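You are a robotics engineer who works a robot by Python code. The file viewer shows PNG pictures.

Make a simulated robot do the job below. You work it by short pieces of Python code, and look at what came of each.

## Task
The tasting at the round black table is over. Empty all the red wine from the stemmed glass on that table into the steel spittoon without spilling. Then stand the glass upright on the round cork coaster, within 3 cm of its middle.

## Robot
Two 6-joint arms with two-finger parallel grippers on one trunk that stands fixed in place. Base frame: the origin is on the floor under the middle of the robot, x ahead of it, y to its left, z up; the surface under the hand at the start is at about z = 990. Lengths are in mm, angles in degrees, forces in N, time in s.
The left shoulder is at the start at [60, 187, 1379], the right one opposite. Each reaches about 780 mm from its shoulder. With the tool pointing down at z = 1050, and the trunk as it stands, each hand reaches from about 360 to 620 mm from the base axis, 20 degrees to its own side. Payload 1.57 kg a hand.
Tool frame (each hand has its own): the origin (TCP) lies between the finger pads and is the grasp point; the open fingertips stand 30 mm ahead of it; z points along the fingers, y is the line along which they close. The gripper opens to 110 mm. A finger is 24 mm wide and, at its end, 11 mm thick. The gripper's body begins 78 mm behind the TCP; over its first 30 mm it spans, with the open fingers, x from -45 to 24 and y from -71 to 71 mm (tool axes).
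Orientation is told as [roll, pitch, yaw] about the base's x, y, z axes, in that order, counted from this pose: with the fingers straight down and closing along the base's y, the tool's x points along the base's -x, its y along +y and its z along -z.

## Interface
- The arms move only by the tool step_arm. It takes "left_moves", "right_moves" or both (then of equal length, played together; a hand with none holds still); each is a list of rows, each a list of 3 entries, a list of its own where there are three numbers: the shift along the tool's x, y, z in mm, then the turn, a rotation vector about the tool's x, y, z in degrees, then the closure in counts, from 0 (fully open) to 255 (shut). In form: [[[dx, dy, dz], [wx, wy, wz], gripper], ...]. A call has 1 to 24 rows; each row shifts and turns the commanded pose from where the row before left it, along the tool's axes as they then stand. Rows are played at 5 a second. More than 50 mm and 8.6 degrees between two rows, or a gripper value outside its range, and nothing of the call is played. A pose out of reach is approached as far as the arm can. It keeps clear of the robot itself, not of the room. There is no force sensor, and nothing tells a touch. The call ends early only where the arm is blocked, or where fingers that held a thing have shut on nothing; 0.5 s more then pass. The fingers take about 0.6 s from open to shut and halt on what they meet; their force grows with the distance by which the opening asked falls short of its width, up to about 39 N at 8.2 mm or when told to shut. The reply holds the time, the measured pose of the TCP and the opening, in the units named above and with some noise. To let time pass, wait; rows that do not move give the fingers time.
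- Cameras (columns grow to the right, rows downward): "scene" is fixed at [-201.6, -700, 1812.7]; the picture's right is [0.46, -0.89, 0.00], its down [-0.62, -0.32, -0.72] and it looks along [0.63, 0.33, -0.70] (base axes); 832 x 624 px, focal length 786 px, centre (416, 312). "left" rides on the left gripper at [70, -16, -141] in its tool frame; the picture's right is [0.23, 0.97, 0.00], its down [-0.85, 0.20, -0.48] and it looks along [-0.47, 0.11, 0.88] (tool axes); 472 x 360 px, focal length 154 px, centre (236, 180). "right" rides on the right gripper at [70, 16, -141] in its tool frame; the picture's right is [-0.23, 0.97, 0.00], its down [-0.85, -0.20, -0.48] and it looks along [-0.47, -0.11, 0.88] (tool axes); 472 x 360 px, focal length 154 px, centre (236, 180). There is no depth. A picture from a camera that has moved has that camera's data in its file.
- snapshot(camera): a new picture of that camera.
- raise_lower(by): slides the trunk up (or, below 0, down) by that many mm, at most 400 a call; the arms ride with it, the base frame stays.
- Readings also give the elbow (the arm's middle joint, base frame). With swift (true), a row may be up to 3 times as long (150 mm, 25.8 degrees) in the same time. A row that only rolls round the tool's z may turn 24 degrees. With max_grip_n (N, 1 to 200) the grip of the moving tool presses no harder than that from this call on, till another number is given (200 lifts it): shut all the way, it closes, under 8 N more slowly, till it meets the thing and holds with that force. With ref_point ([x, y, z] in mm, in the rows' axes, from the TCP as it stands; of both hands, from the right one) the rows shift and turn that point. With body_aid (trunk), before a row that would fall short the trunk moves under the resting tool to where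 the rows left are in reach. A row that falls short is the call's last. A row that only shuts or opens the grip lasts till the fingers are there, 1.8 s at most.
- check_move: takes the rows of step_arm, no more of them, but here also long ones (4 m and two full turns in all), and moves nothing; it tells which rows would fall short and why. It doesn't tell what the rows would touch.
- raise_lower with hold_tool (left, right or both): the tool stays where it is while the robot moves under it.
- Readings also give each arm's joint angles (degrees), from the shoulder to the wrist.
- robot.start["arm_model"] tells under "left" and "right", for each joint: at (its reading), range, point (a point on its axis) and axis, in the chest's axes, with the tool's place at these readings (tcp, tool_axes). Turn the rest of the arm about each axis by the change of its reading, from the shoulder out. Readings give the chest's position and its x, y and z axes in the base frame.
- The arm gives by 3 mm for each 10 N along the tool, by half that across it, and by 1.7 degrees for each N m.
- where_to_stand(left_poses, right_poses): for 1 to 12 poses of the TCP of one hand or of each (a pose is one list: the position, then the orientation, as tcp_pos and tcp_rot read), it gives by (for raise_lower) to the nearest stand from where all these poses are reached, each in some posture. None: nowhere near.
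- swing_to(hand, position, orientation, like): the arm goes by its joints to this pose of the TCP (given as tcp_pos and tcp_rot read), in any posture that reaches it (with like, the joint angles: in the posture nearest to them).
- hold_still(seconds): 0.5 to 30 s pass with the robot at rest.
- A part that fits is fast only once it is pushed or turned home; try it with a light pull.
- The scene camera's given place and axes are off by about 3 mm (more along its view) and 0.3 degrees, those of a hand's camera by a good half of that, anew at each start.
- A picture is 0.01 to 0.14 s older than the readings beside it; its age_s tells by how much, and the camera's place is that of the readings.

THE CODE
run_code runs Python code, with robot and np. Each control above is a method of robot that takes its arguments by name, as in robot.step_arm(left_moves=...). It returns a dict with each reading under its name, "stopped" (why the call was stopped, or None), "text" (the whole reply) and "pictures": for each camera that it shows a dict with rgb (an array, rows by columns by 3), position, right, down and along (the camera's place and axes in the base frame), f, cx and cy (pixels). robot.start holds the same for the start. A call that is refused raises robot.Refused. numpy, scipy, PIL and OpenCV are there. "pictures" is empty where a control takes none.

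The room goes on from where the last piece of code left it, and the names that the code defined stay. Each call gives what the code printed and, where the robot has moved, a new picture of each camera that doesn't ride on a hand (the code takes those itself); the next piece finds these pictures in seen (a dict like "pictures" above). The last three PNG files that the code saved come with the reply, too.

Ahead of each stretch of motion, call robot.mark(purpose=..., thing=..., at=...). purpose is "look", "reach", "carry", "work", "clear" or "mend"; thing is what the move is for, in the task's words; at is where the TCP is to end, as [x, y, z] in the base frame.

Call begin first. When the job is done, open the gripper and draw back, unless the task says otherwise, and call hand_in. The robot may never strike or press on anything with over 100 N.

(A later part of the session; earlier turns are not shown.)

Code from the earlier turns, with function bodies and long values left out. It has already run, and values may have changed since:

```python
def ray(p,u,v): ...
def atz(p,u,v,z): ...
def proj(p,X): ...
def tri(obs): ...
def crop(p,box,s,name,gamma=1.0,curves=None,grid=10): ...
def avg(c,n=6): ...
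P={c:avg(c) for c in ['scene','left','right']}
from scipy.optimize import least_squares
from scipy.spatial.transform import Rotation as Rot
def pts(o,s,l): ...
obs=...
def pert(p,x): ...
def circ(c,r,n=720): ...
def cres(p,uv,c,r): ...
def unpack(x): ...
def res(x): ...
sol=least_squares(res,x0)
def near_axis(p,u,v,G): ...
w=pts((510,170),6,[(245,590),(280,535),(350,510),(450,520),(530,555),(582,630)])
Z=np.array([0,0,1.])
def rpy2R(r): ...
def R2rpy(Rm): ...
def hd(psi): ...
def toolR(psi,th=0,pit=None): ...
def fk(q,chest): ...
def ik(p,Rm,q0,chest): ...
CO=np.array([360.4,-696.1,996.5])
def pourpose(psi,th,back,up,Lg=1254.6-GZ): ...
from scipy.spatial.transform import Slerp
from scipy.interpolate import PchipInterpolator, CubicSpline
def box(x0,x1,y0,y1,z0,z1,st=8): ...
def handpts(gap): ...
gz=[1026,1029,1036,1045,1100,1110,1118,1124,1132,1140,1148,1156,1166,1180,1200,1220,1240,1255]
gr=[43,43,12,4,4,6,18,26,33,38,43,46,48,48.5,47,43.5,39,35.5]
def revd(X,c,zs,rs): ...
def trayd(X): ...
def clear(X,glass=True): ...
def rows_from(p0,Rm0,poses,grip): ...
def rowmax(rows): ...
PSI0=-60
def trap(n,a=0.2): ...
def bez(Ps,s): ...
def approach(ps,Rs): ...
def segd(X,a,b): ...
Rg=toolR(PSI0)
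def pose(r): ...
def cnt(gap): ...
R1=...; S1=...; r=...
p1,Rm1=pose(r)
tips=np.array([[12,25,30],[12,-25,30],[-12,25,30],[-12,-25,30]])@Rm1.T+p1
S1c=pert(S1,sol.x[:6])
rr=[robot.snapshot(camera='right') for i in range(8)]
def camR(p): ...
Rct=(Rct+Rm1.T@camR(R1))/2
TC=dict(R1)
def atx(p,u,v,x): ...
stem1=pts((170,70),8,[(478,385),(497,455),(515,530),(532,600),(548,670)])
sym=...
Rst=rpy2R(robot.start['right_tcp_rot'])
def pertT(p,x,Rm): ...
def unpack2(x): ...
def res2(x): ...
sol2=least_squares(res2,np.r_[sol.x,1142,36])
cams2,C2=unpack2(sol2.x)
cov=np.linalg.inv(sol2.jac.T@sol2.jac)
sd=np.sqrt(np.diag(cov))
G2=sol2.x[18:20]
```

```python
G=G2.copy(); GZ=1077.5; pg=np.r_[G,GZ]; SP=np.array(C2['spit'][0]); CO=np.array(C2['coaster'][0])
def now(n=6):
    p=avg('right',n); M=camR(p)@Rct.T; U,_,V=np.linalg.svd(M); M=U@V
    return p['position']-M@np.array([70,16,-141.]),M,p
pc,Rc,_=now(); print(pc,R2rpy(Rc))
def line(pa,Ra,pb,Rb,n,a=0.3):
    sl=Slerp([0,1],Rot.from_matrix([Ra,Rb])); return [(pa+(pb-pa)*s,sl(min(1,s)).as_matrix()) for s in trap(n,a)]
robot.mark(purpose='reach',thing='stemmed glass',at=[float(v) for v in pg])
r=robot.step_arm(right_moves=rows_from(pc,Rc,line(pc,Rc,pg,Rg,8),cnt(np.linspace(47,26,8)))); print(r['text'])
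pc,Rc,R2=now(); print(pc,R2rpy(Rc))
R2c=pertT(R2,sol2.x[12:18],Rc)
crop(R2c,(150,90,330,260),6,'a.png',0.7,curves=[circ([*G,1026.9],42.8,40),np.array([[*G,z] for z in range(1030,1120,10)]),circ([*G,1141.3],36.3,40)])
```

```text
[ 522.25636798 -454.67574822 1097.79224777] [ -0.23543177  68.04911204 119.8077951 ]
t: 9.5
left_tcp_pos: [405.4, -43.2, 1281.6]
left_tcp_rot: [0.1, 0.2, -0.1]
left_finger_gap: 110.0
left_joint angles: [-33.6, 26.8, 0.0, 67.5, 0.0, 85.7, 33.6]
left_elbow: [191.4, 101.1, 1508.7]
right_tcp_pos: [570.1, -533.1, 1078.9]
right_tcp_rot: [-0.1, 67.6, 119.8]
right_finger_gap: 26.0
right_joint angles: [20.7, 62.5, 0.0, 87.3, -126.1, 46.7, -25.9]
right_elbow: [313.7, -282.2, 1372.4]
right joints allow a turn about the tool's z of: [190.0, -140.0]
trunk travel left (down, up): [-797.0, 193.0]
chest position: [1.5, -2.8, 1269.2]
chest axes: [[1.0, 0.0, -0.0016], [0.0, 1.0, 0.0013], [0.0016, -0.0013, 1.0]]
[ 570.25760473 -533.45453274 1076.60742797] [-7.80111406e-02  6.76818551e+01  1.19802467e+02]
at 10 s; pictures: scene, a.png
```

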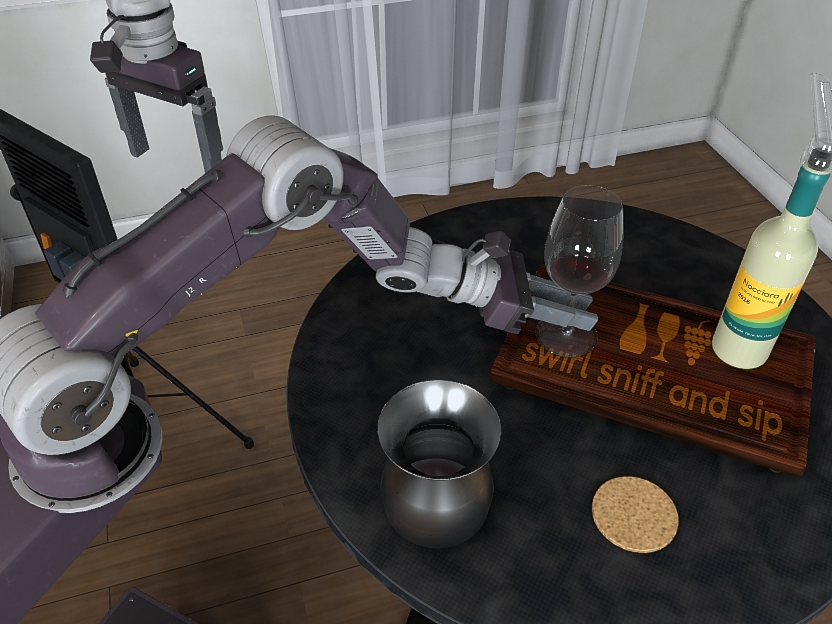

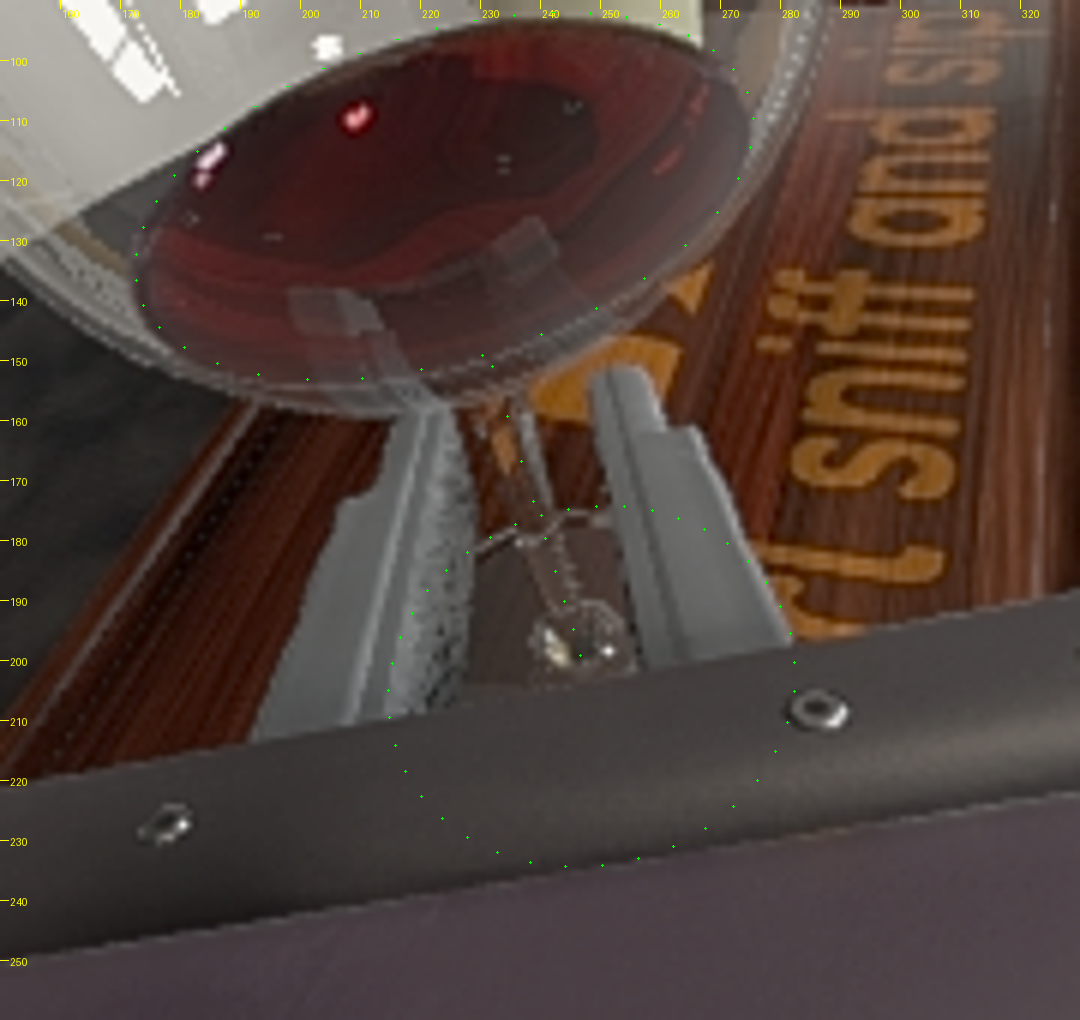

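```python
r=robot.step_arm(right_moves=[[[0,0.7,0],[0,0,0],215],[[0,0,0],[0,0,0],255]],max_grip_n=28); print(r['text'])
pgr,Rgr,R3=now(); print(pgr,R2rpy(Rgr))
R3c=pertT(R3,sol2.x[12:18],Rgr)
crop(R3c,(80,0,400,260),4,'a.png',0.7,curves=[circ([*G,1026.9],42.8,40),np.array([[*G,z] for z in range(1030,1120,10)]),circ([*G,1141.3],36.3,40)],grid=20)
S3=pert(avg('scene'),sol2.x[:6]); crop(S3,(480,170,660,380),5,'b.png',0.7,curves=[circ([*G,1026.9],42.8,40),circ([*G,1253.7],34.9,40)])
```

```text
t: 11.2
left_tcp_pos: [405.4, -42.8, 1281.6]
left_tcp_rot: [0.1, 0.2, -0.1]
left_finger_gap: 110.0
left_joint angles: [-33.6, 26.9, 0.0, 67.4, 0.0, 85.8, 33.6]
left_elbow: [195.3, 97.8, 1509.9]
right_tcp_pos: [569.6, -533.0, 1079.4]
right_tcp_rot: [-0.1, 67.8, 119.9]
right_finger_gap: 7.1
right_joint angles: [20.7, 62.6, 0.0, 87.4, -126.4, 46.9, -25.7]
right_elbow: [311.7, -282.0, 1373.2]
right joints allow a turn about the tool's z of: [190.0, -140.0]
trunk travel left (down, up): [-797.0, 193.0]
chest position: [1.4, -2.2, 1269.3]
chest axes: [[1.0, 0.0001, -0.0016], [-0.0001, 1.0, 0.0008], [0.0016, -0.0008, 1.0]]
[ 568.54699292 -533.2248583  1078.00088463] [1.73680976e-03 6.78481695e+01 1.19926882e+02]
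at 11 s; pictures: scene, a.png, b.png
```

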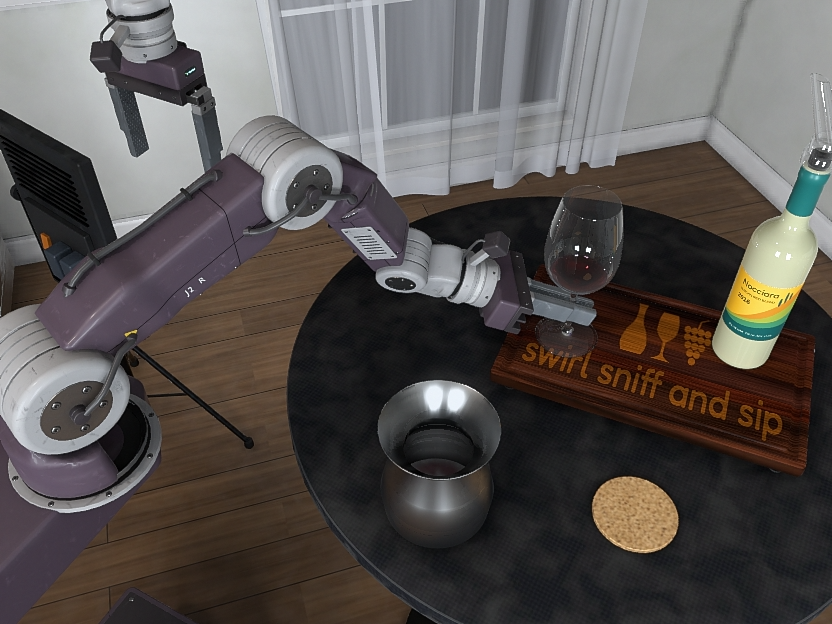

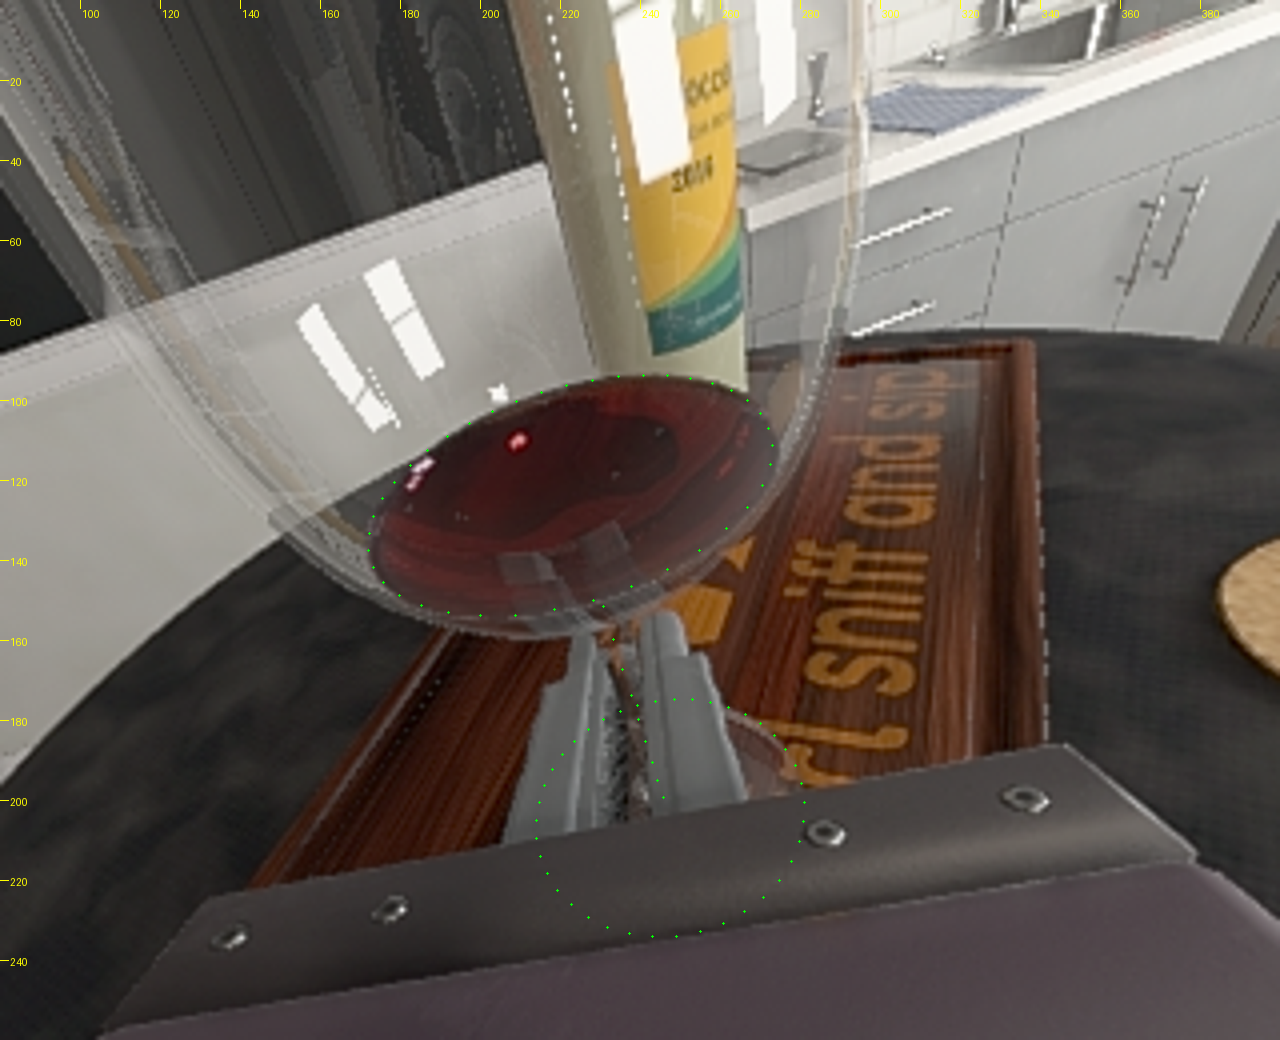

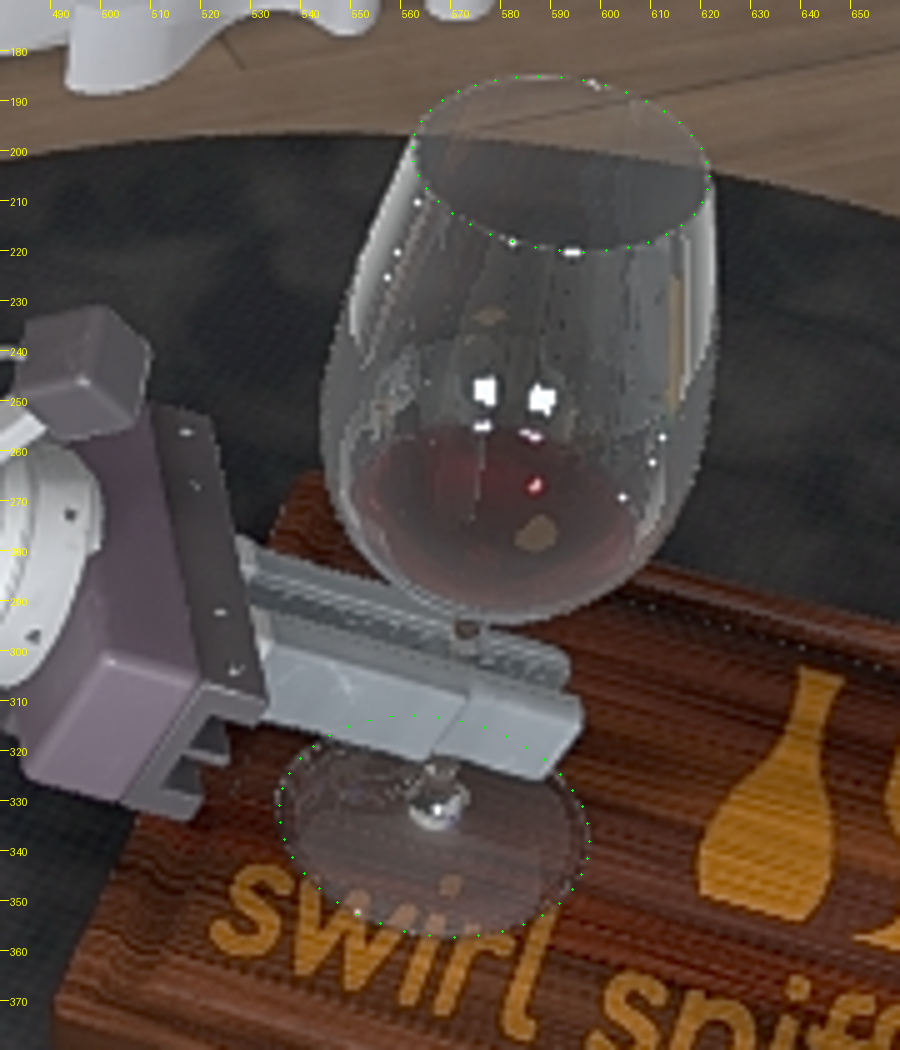

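```python
def gframe(psi,th):
    h=hd(psi); return Rot.from_rotvec(h*np.radians(th)).as_matrix()@np.stack([h,np.cross(Z,h),Z],1)
F0=gframe(PSI0,0); Rrel=F0.T@Rgr; prel=F0.T@(pgr-pg); LG=1253.7-GZ
def tool_of(o,psi,th):
    F=gframe(psi,th); return o+F@prel,F@Rrel
def origin_for(psi,th,back,up):
    return SP-back*hd(psi-90)+up*Z-gframe(psi,th)@np.array([0,-35,LG])
GP=np.vstack([circ([0,0,z-1-GZ],np.interp(z,gz,gr),48) for z in np.arange(1026,1256,3)])
PSIP=-105
TH=[55,70,80,90,100,115,130]; UP=[70,52,42,33,26,21,19]; BK=[20,18,16,14,12,9,6]
def pour_o(th): return origin_for(PSIP,th,float(PchipInterpolator(TH,BK)(th)),float(PchipInterpolator(TH,UP)(th)))
def sm(x): x=np.clip(x,0,1); return x*x*(3-2*x)
o55=pour_o(55)
carry=[(bez([pg,pg+[0,0,75],o55+[45,0,0],o55],s),PSI0+(PSIP-PSI0)*sm((s-0.08)/0.92),55*np.clip((s-0.3)/0.7,0,1)**1.5) for s in trap(22,0.25)]
HP=np.vstack(list(handpts(8).values()))
q=np.array(r['right_joint angles']); ch=np.array(r['chest position'])
for o,psi,th in carry+[(pour_o(t),PSIP,t) for t in range(60,131,10)]:
    p,Rm=tool_of(o,psi,th); q,e=ik(p,Rm,q,ch)
    print(np.round(o),round(psi),round(th),np.round(q),round(e,1),'G',list(clear(GP@gframe(psi,th).T+o,False).values()),'H',list(clear(HP@Rm.T+p,False).values()))
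rows=rows_from(pgr,Rgr,[tool_of(*c) for c in carry],255); print(rowmax(rows)); print(robot.check_move(right_moves=rows)['text'])
```

```text
[ 569. -533. 1079.] -60 0 [  21.   63.    0.   87. -126.   47.  -26.] 0.0 G [197, 146, 0, 36] H [96, 161, 28, 66]
[ 569. -533. 1082.] -60 0 [  21.   62.    0.   88. -126.   47.  -26.] 0.0 G [197, 146, 1, 39] H [95, 161, 32, 70]
[ 569. -533. 1088.] -60 0 [  21.   61.    0.   88. -126.   46.  -27.] 0.0 G [197, 146, 7, 45] H [95, 161, 38, 76]
[ 567. -533. 1095.] -60 0 [  21.   60.    0.   89. -126.   46.  -27.] 0.0 G [196, 147, 14, 52] H [93, 161, 45, 83]
[ 565. -533. 1104.] -61 0 [  21.   58.    0.   90. -124.   46.  -28.] 0.0 G [194, 148, 23, 61] H [92, 163, 53, 91]
[ 561. -533. 1112.] -62 0 [  20.   57.    0.   91. -122.   46.  -30.] 0.0 G [190, 150, 31, 69] H [92, 165, 62, 100]
[ 555. -533. 1120.] -64 0 [  20.   56.    0.   91. -117.   47.  -32.] 0.0 G [185, 152, 39, 77] H [94, 169, 69, 107]
[ 548. -533. 1126.] -68 0 [  19.   55.    0.   90. -113.   49.  -34.] 0.0 G [180, 155, 44, 82] H [97, 171, 75, 113]
[ 540. -533. 1130.] -71 2 [  18.   55.    0.   90. -108.   51.  -34.] 0.0 G [175, 159, 48, 86] H [99, 173, 79, 117]
[ 532. -532. 1134.] -75 5 [  18.   54.    0.   90. -105.   52.  -33.] 0.0 G [168, 165, 49, 87] H [99, 176, 82, 120]
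[ 523. -532. 1136.] -80 8 [  17.   54.    0.   90. -101.   54.  -30.] 0.0 G [155, 171, 50, 88] H [96, 180, 83, 121]
[ 513. -532. 1138.] -84 13 [ 17.  54.   0.  90. -99.  57. -26.] 0.0 G [141, 174, 49, 87] H [93, 184, 84, 121]
[ 503. -532. 1139.] -88 17 [ 16.  54.   0.  90. -97.  59. -20.] 0.0 G [125, 176, 48, 86] H [87, 190, 84, 116]
[ 493. -532. 1140.] -93 22 [ 16.  54.   0.  90. -95.  61. -14.] 0.0 G [109, 179, 46, 84] H [80, 197, 83, 111]
[ 482. -531. 1140.] -96 28 [ 16.  54.   0.  91. -95.  63.  -7.] 0.0 G [91, 182, 45, 83] H [71, 204, 80, 106]
[ 472. -531. 1140.] -100 34 [ 16.  54.   0.  93. -95.  65.   1.] 0.0 G [74, 185, 44, 82] H [63, 209, 75, 100]
[ 463. -531. 1139.] -102 40 [ 16.  54.   0.  95. -97.  66.  10.] 0.0 G [57, 188, 43, 81] H [57, 215, 71, 94]
[ 455. -531. 1139.] -104 45 [ 16.  54.   0.  97. -98.  68.  18.] 0.0 G [42, 192, 44, 81] H [54, 220, 67, 88]
[ 449. -531. 1139.] -105 49 [  16.   54.    0.   99. -100.   69.   25.] 0.0 G [31, 194, 44, 82] H [53, 224, 64, 84]
[ 445. -531. 1139.] -105 52 [  16.   54.    0.  101. -102.   70.   30.] 0.0 G [23, 196, 45, 82] H [53, 227, 62, 82]
[ 443. -531. 1139.] -105 54 [  16.   55.    0.  102. -103.   71.   33.] 0.0 G [18, 198, 46, 83] H [51, 228, 61, 80]
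[ 442. -531. 1139.] -105 55 [  16.   55.    0.  102. -103.   71.   34.] 0.0 G [17, 198, 46, 83] H [49, 229, 61, 80]
[ 447. -532. 1147.] -105 60 [  16.   54.    0.  102. -104.   72.   38.] 0.0 G [18, 194, 55, 93] H [47, 225, 60, 84]
[ 453. -534. 1166.] -105 70 [  16.   54.    0.  102. -107.   74.   48.] 0.0 G [19, 188, 79, 117] H [44, 221, 70, 98]
[ 453. -534. 1187.] -105 80 [  16.   52.    0.  104. -110.   77.   58.] 0.0 G [19, 189, 107, 145] H [42, 223, 88, 117]
[ 448. -533. 1209.] -105 90 [  16.   50.    0.  106. -111.   81.   68.] 0.0 G [20, 194, 138, 170] H [41, 230, 110, 138]
[ 438. -530. 1232.] -105 100 [  16.   48.    0.  109. -113.   85.   79.] 0.0 G [22, 203, 170, 174] H [40, 237, 127, 145]
[ 422. -526. 1257.] -105 110 [  16.   46.    0.  113. -113.   89.   89.] 0.0 G [21, 218, 187, 173] H [41, 250, 144, 155]
[ 403. -520. 1280.] -105 120 [  16.   43.    0.  117. -113.   93.   99.] 0.0 G [19, 241, 201, 171] H [43, 270, 161, 160]
[ 379. -514. 1300.] -105 130 [  16.   40.    0.  121. -112.   97.  110.] 0.0 G [18, 267, 214, 170] H [46, 297, 179, 163]
(np.float64(10.2), np.float64(6.7))
every row is in reach
at 11 s; pictures: scene
```

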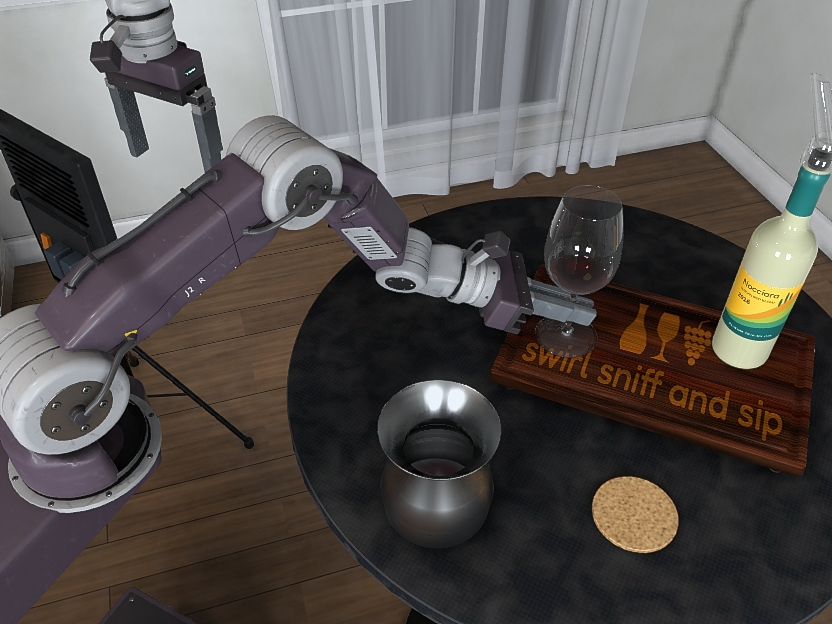

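```python
TH=[50,60,70,80,90,100,115,130]; UP=[85,65,52,42,33,26,21,19]; BK=[26,21,18,16,14,12,9,6]
o50=pour_o(50); print(o50)
carry=[(bez([pg,pg+[0,0,75],o50+[45,0,0],o50],s),PSI0+(PSIP-PSI0)*sm((s-0.08)/0.92),50*np.clip((s-0.3)/0.7,0,1)**1.5) for s in trap(22,0.25)]
rows=rows_from(pgr,Rgr,[tool_of(*c) for c in carry],255)
robot.mark(purpose='carry',thing='stemmed glass',at=[float(v) for v in tool_of(*carry[-1])[0]])
r=robot.step_arm(right_moves=rows); print(r['text'])
pc,Rc,R4=now(); print(pc,R2rpy(Rc),tool_of(*carry[-1])[0],R2rpy(tool_of(*carry[-1])[1]))
def gcurves(pc,Rc):
    F=Rc@Rrel.T; o=pc-F@prel
    return [circ([0,0,1026.9-GZ],42.8,40)@F.T+o,circ([0,0,LG],34.9,40)@F.T+o,circ(SP,65.9,60),SP[None]]
def look(boxs=(360,270,660,560)):
    global Rn,Sn
    pc,Rc,Rn=now(); Sn=pert(avg('scene'),sol2.x[:6])
    crop(pertT(Rn,sol2.x[12:18],Rc),(80,0,400,260),4,'a.png',0.7,curves=gcurves(pc,Rc),grid=20)
    crop(Sn,boxs,4,'b.png',0.7,curves=gcurves(pc,Rc),grid=20)
    return pc,Rc
pc,Rc=look()
```

```text
[ 441.53601062 -530.84200625 1139.86156978]
t: 15.9
left_tcp_pos: [405.5, -43.3, 1281.5]
left_tcp_rot: [0.1, 0.2, -0.1]
left_finger_gap: 110.0
left_joint angles: [-33.6, 26.9, 0.0, 67.4, 0.0, 85.8, 33.6]
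left_elbow: [195.3, 97.8, 1509.9]
right_tcp_pos: [442.9, -528.9, 1141.1]
right_tcp_rot: [-72.2, 36.7, 13.2]
right_finger_gap: 7.1
right_joint angles: [15.9, 53.1, 0.0, 101.6, -100.5, 69.5, 26.5]
right_elbow: [300.1, -258.0, 1418.4]
right joints allow a turn about the tool's z of: [140.0, -200.0]
trunk travel left (down, up): [-797.0, 193.0]
chest position: [1.5, -2.8, 1269.2]
chest axes: [[1.0, 0.0, -0.0016], [0.0, 1.0, 0.0014], [0.0016, -0.0014, 1.0]]
[ 442.40976928 -528.57311071 1139.48650271] [-72.1797404   36.69365432  13.26091143] [ 440.95993173 -530.13825718 1139.76058689] [-72.37971534  36.51074324  12.97791143]
at 16 s; pictures: scene, a.png, b.png
```

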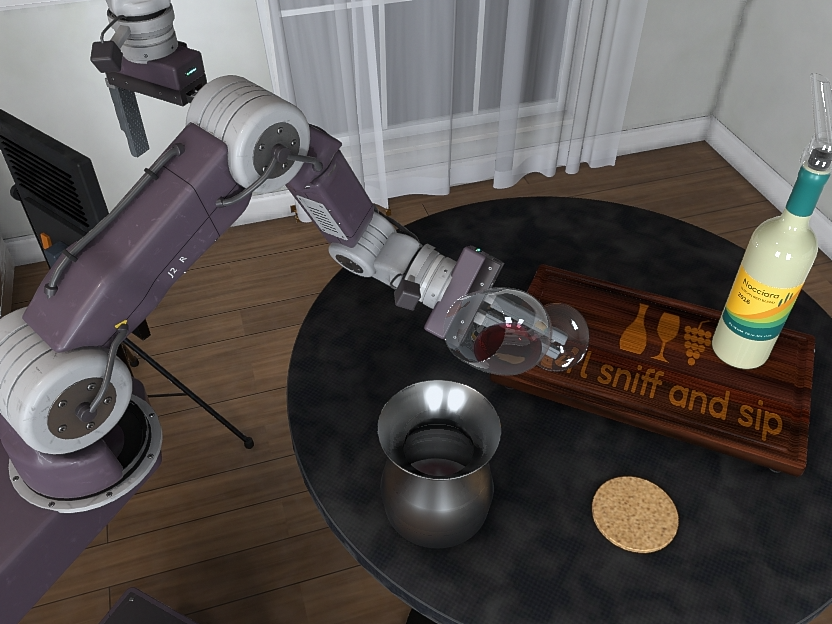

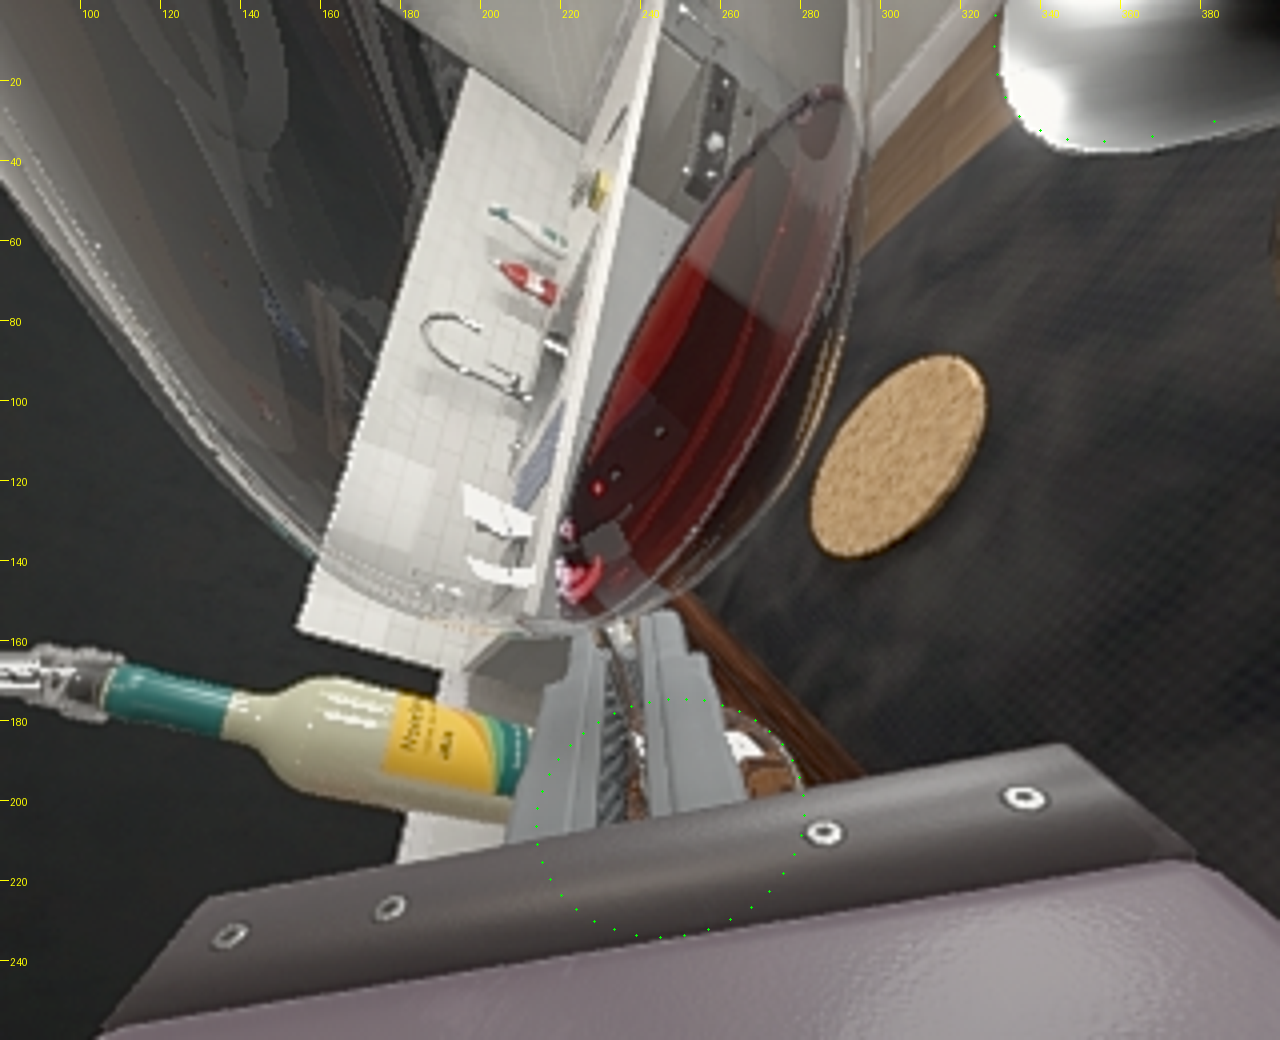

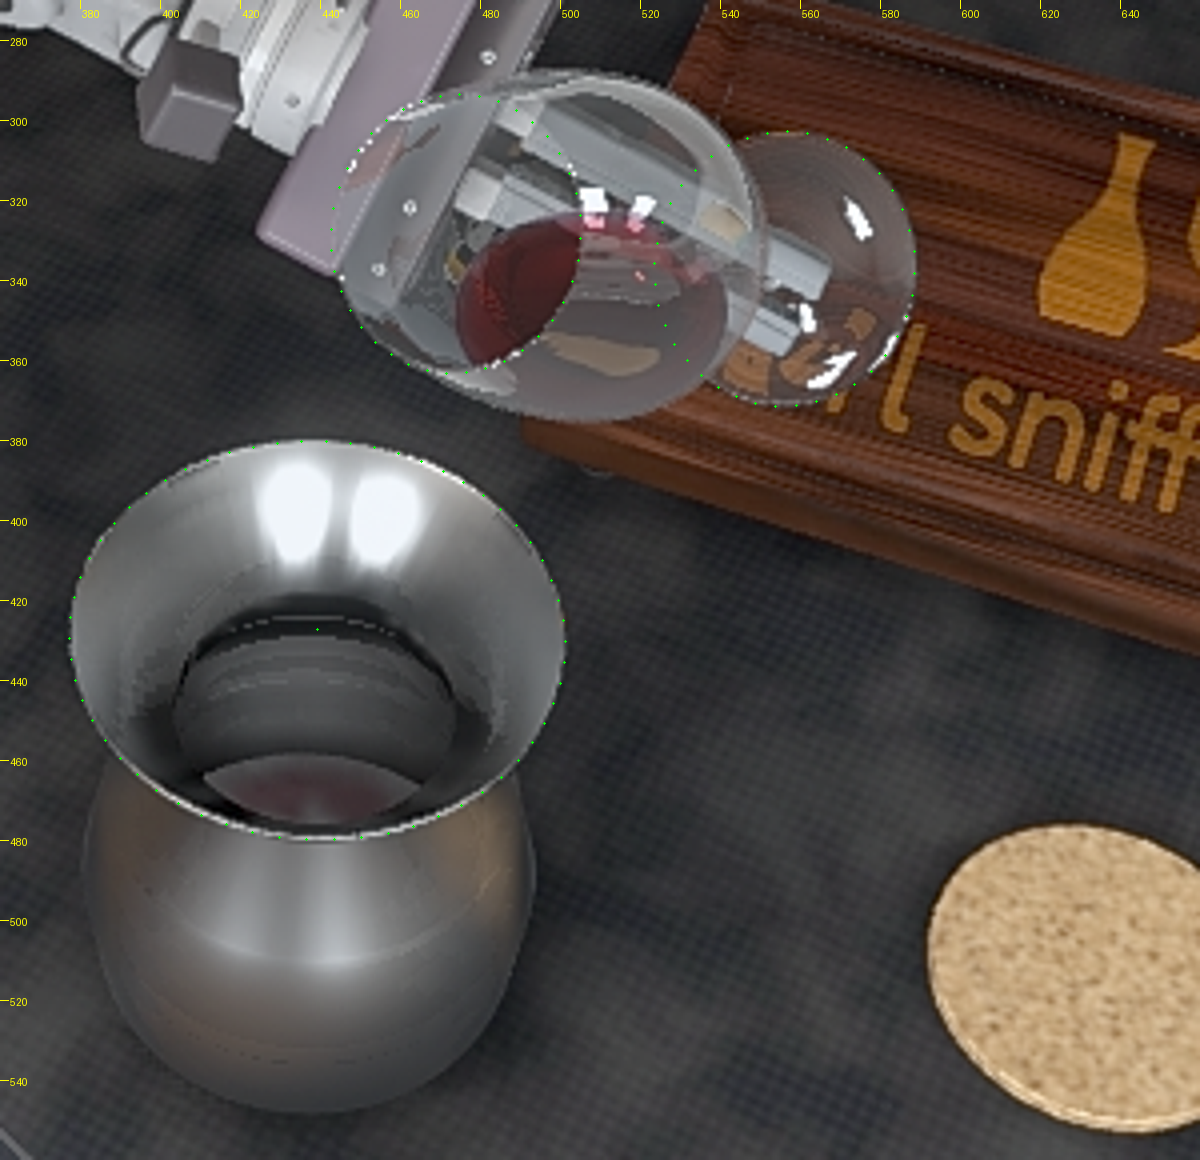

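```python
BK=[26,14,7,4,4,4,4,4]; UP=[85,68,55,43,32,24,20,19]
ths=50+np.cumsum([1.5,3,4,4.5,4.5,4,3.5,3,2.5,2.5,2.5,2.5,2.5,2.5,3,3,3.5,4,4.5,4.5,4.5,4,2.7,1.3]); print(ths)
pour=[(pour_o(t),PSIP,t) for t in ths]
cl=[clear(GP@gframe(psi,th).T+o,False)['spit'] for o,psi,th in pour]; print(cl,min(clear(HP@tool_of(*c)[1].T+tool_of(*c)[0],False)['spit'] for c in pour))
rows=rows_from(pc,Rc,[tool_of(*c) for c in pour],255); print(rowmax(rows)); c=robot.check_move(right_moves=rows)['text']; print(c)
if 'every row' in c and min(cl)>=13:
    robot.mark(purpose='work',thing='red wine from the stemmed glass into the steel spittoon',at=[float(v) for v in tool_of(*pour[-1])[0]])
    r=robot.step_arm(right_moves=rows); print(r['text'])
    pc,Rc=look((350,200,640,560))
```

```text
[ 51.5  54.5  58.5  63.   67.5  71.5  75.   78.   80.5  83.   85.5  88.
  90.5  93.   96.   99.  102.5 106.5 111.  115.5 120.  124.  126.7 128. ]
[24, 22, 19, 18, 17, 17, 17, 17, 18, 18, 18, 18, 18, 19, 19, 20, 21, 20, 19, 18, 18, 18, 18, 18] 35
(np.float64(13.7), np.float64(4.5))
every row is in reach
t: 21.1
left_tcp_pos: [405.4, -43.2, 1281.4]
left_tcp_rot: [0.1, 0.2, -0.1]
left_finger_gap: 110.0
left_joint angles: [-33.6, 27.0, 0.0, 67.3, 0.0, 85.8, 33.6]
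left_elbow: [196.5, 98.6, 1509.6]
right_tcp_pos: [381.2, -514.2, 1295.9]
right_tcp_rot: [-106.6, -34.7, 12.2]
right_finger_gap: 7.1
right_joint angles: [16.3, 40.2, 0.0, 121.0, -112.0, 97.1, 108.0]
right_elbow: [261.9, -244.2, 1464.8]
right joints allow a turn about the tool's z of: [60.0, -280.0]
trunk travel left (down, up): [-797.0, 193.0]
chest position: [1.1, -2.7, 1269.2]
chest axes: [[1.0, 0.0, -0.0013], [0.0, 1.0, 0.0012], [0.0013, -0.0012, 1.0]]
at 21 s; pictures: scene, a.png, b.png
```

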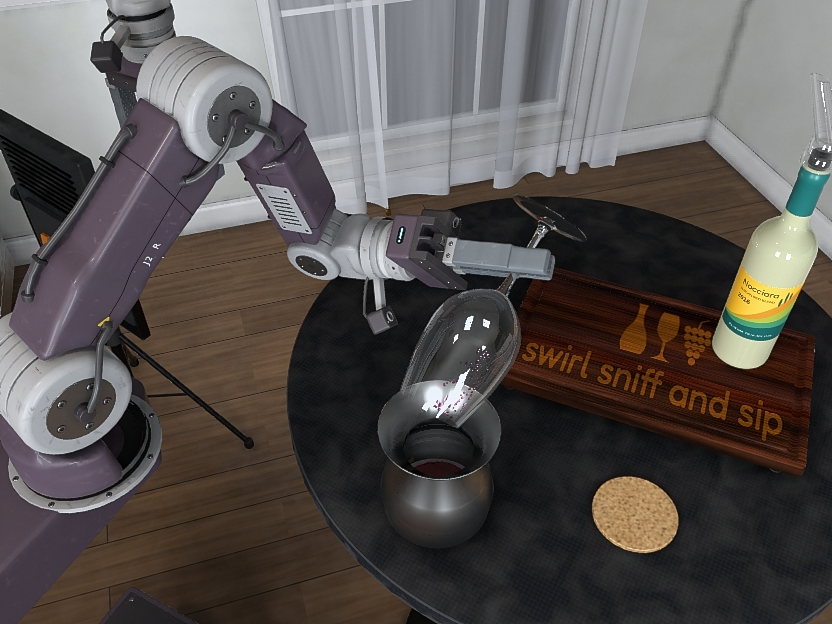

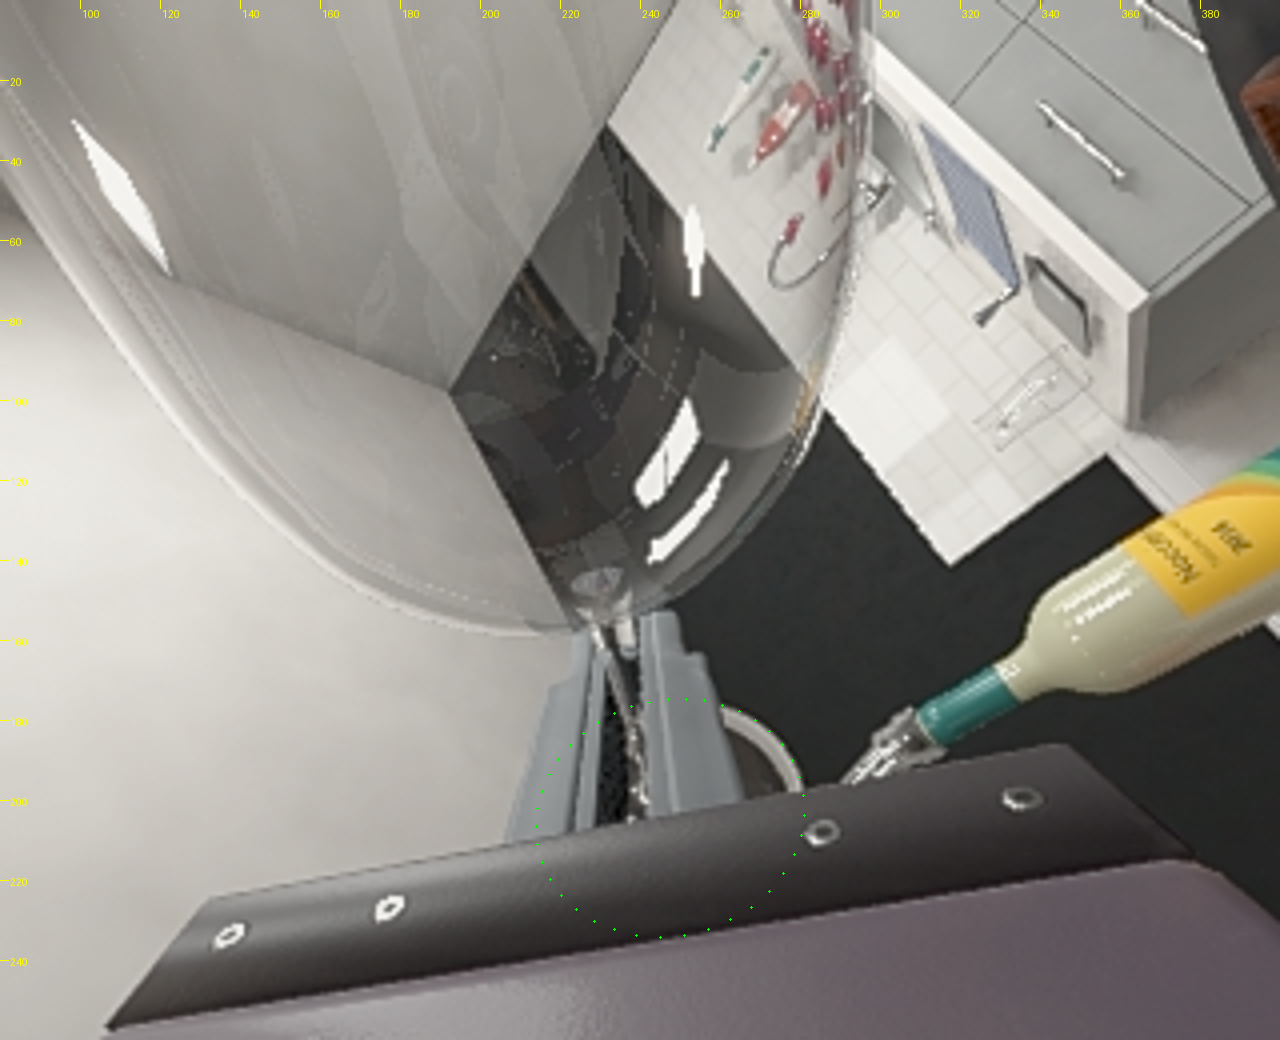

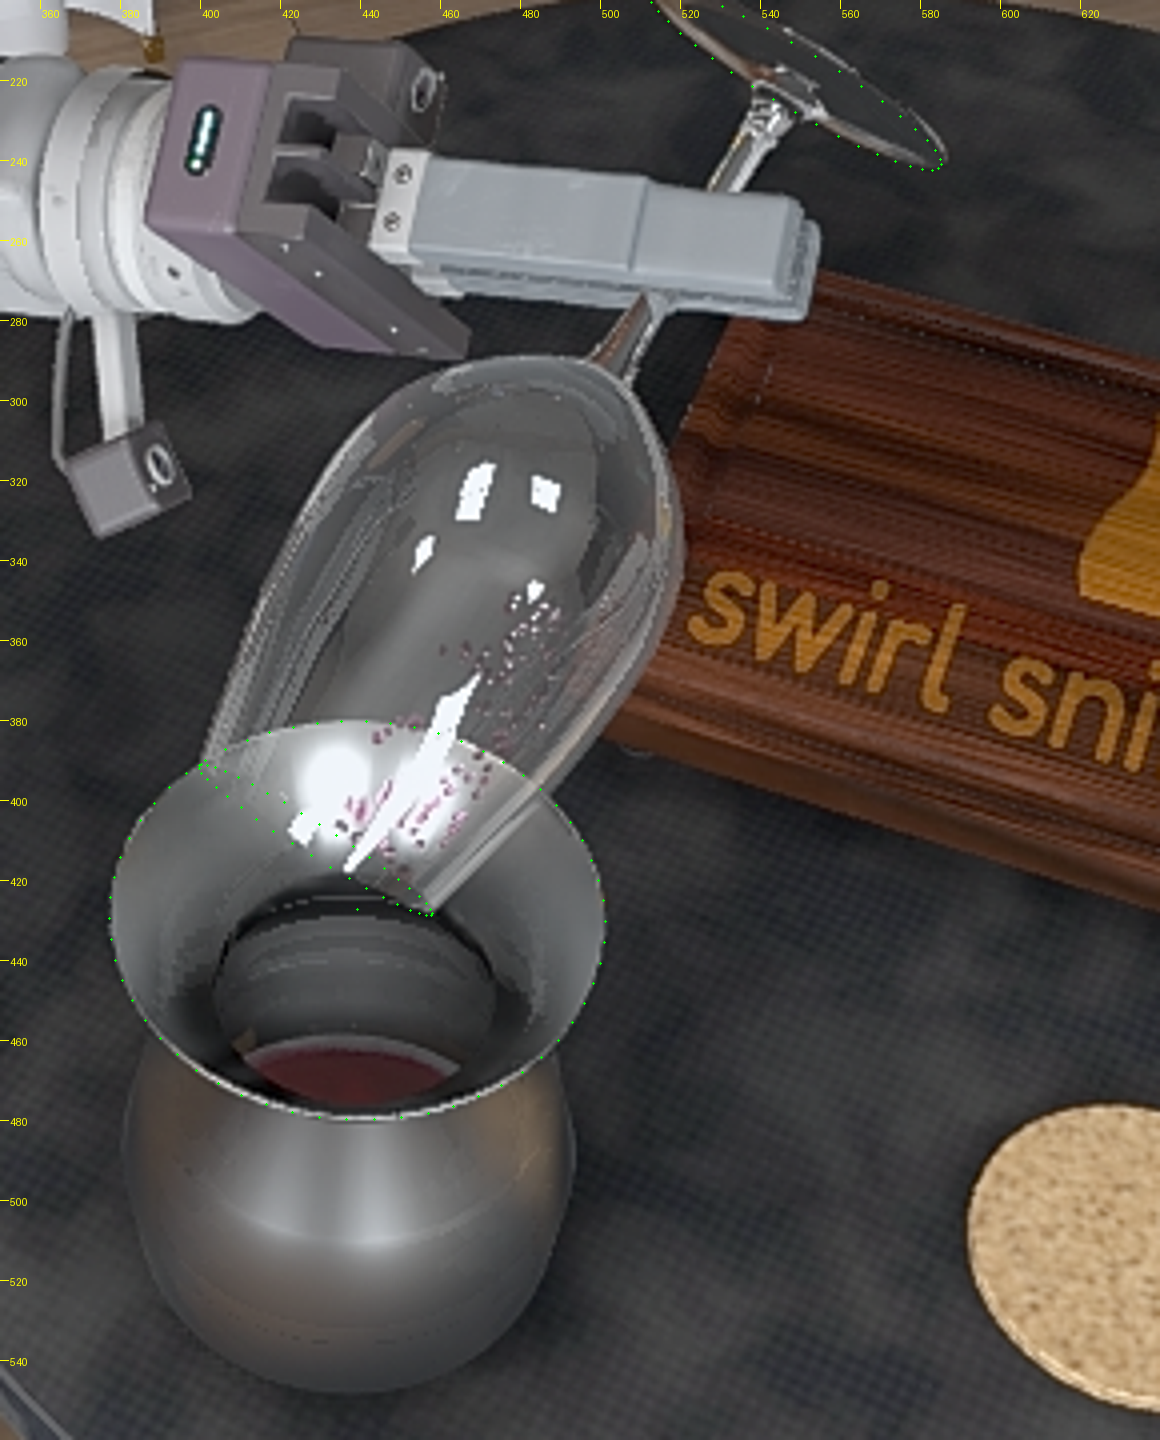

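```python
Sprev=Sn
r=robot.hold_still(seconds=3); print(r['t'])
pc,Rc,Rn=now(); Sn=pert(avg('scene'),sol2.x[:6])
crop(Sprev,(390,320,530,490),6,'a.png',0.7); crop(Sn,(390,320,530,490),6,'b.png',0.7); crop(Rn,(200,0,340,100),6,'c.png',0.8)
```

```text
25.7
at 26 s; pictures: scene, a.png, b.png, c.png
```

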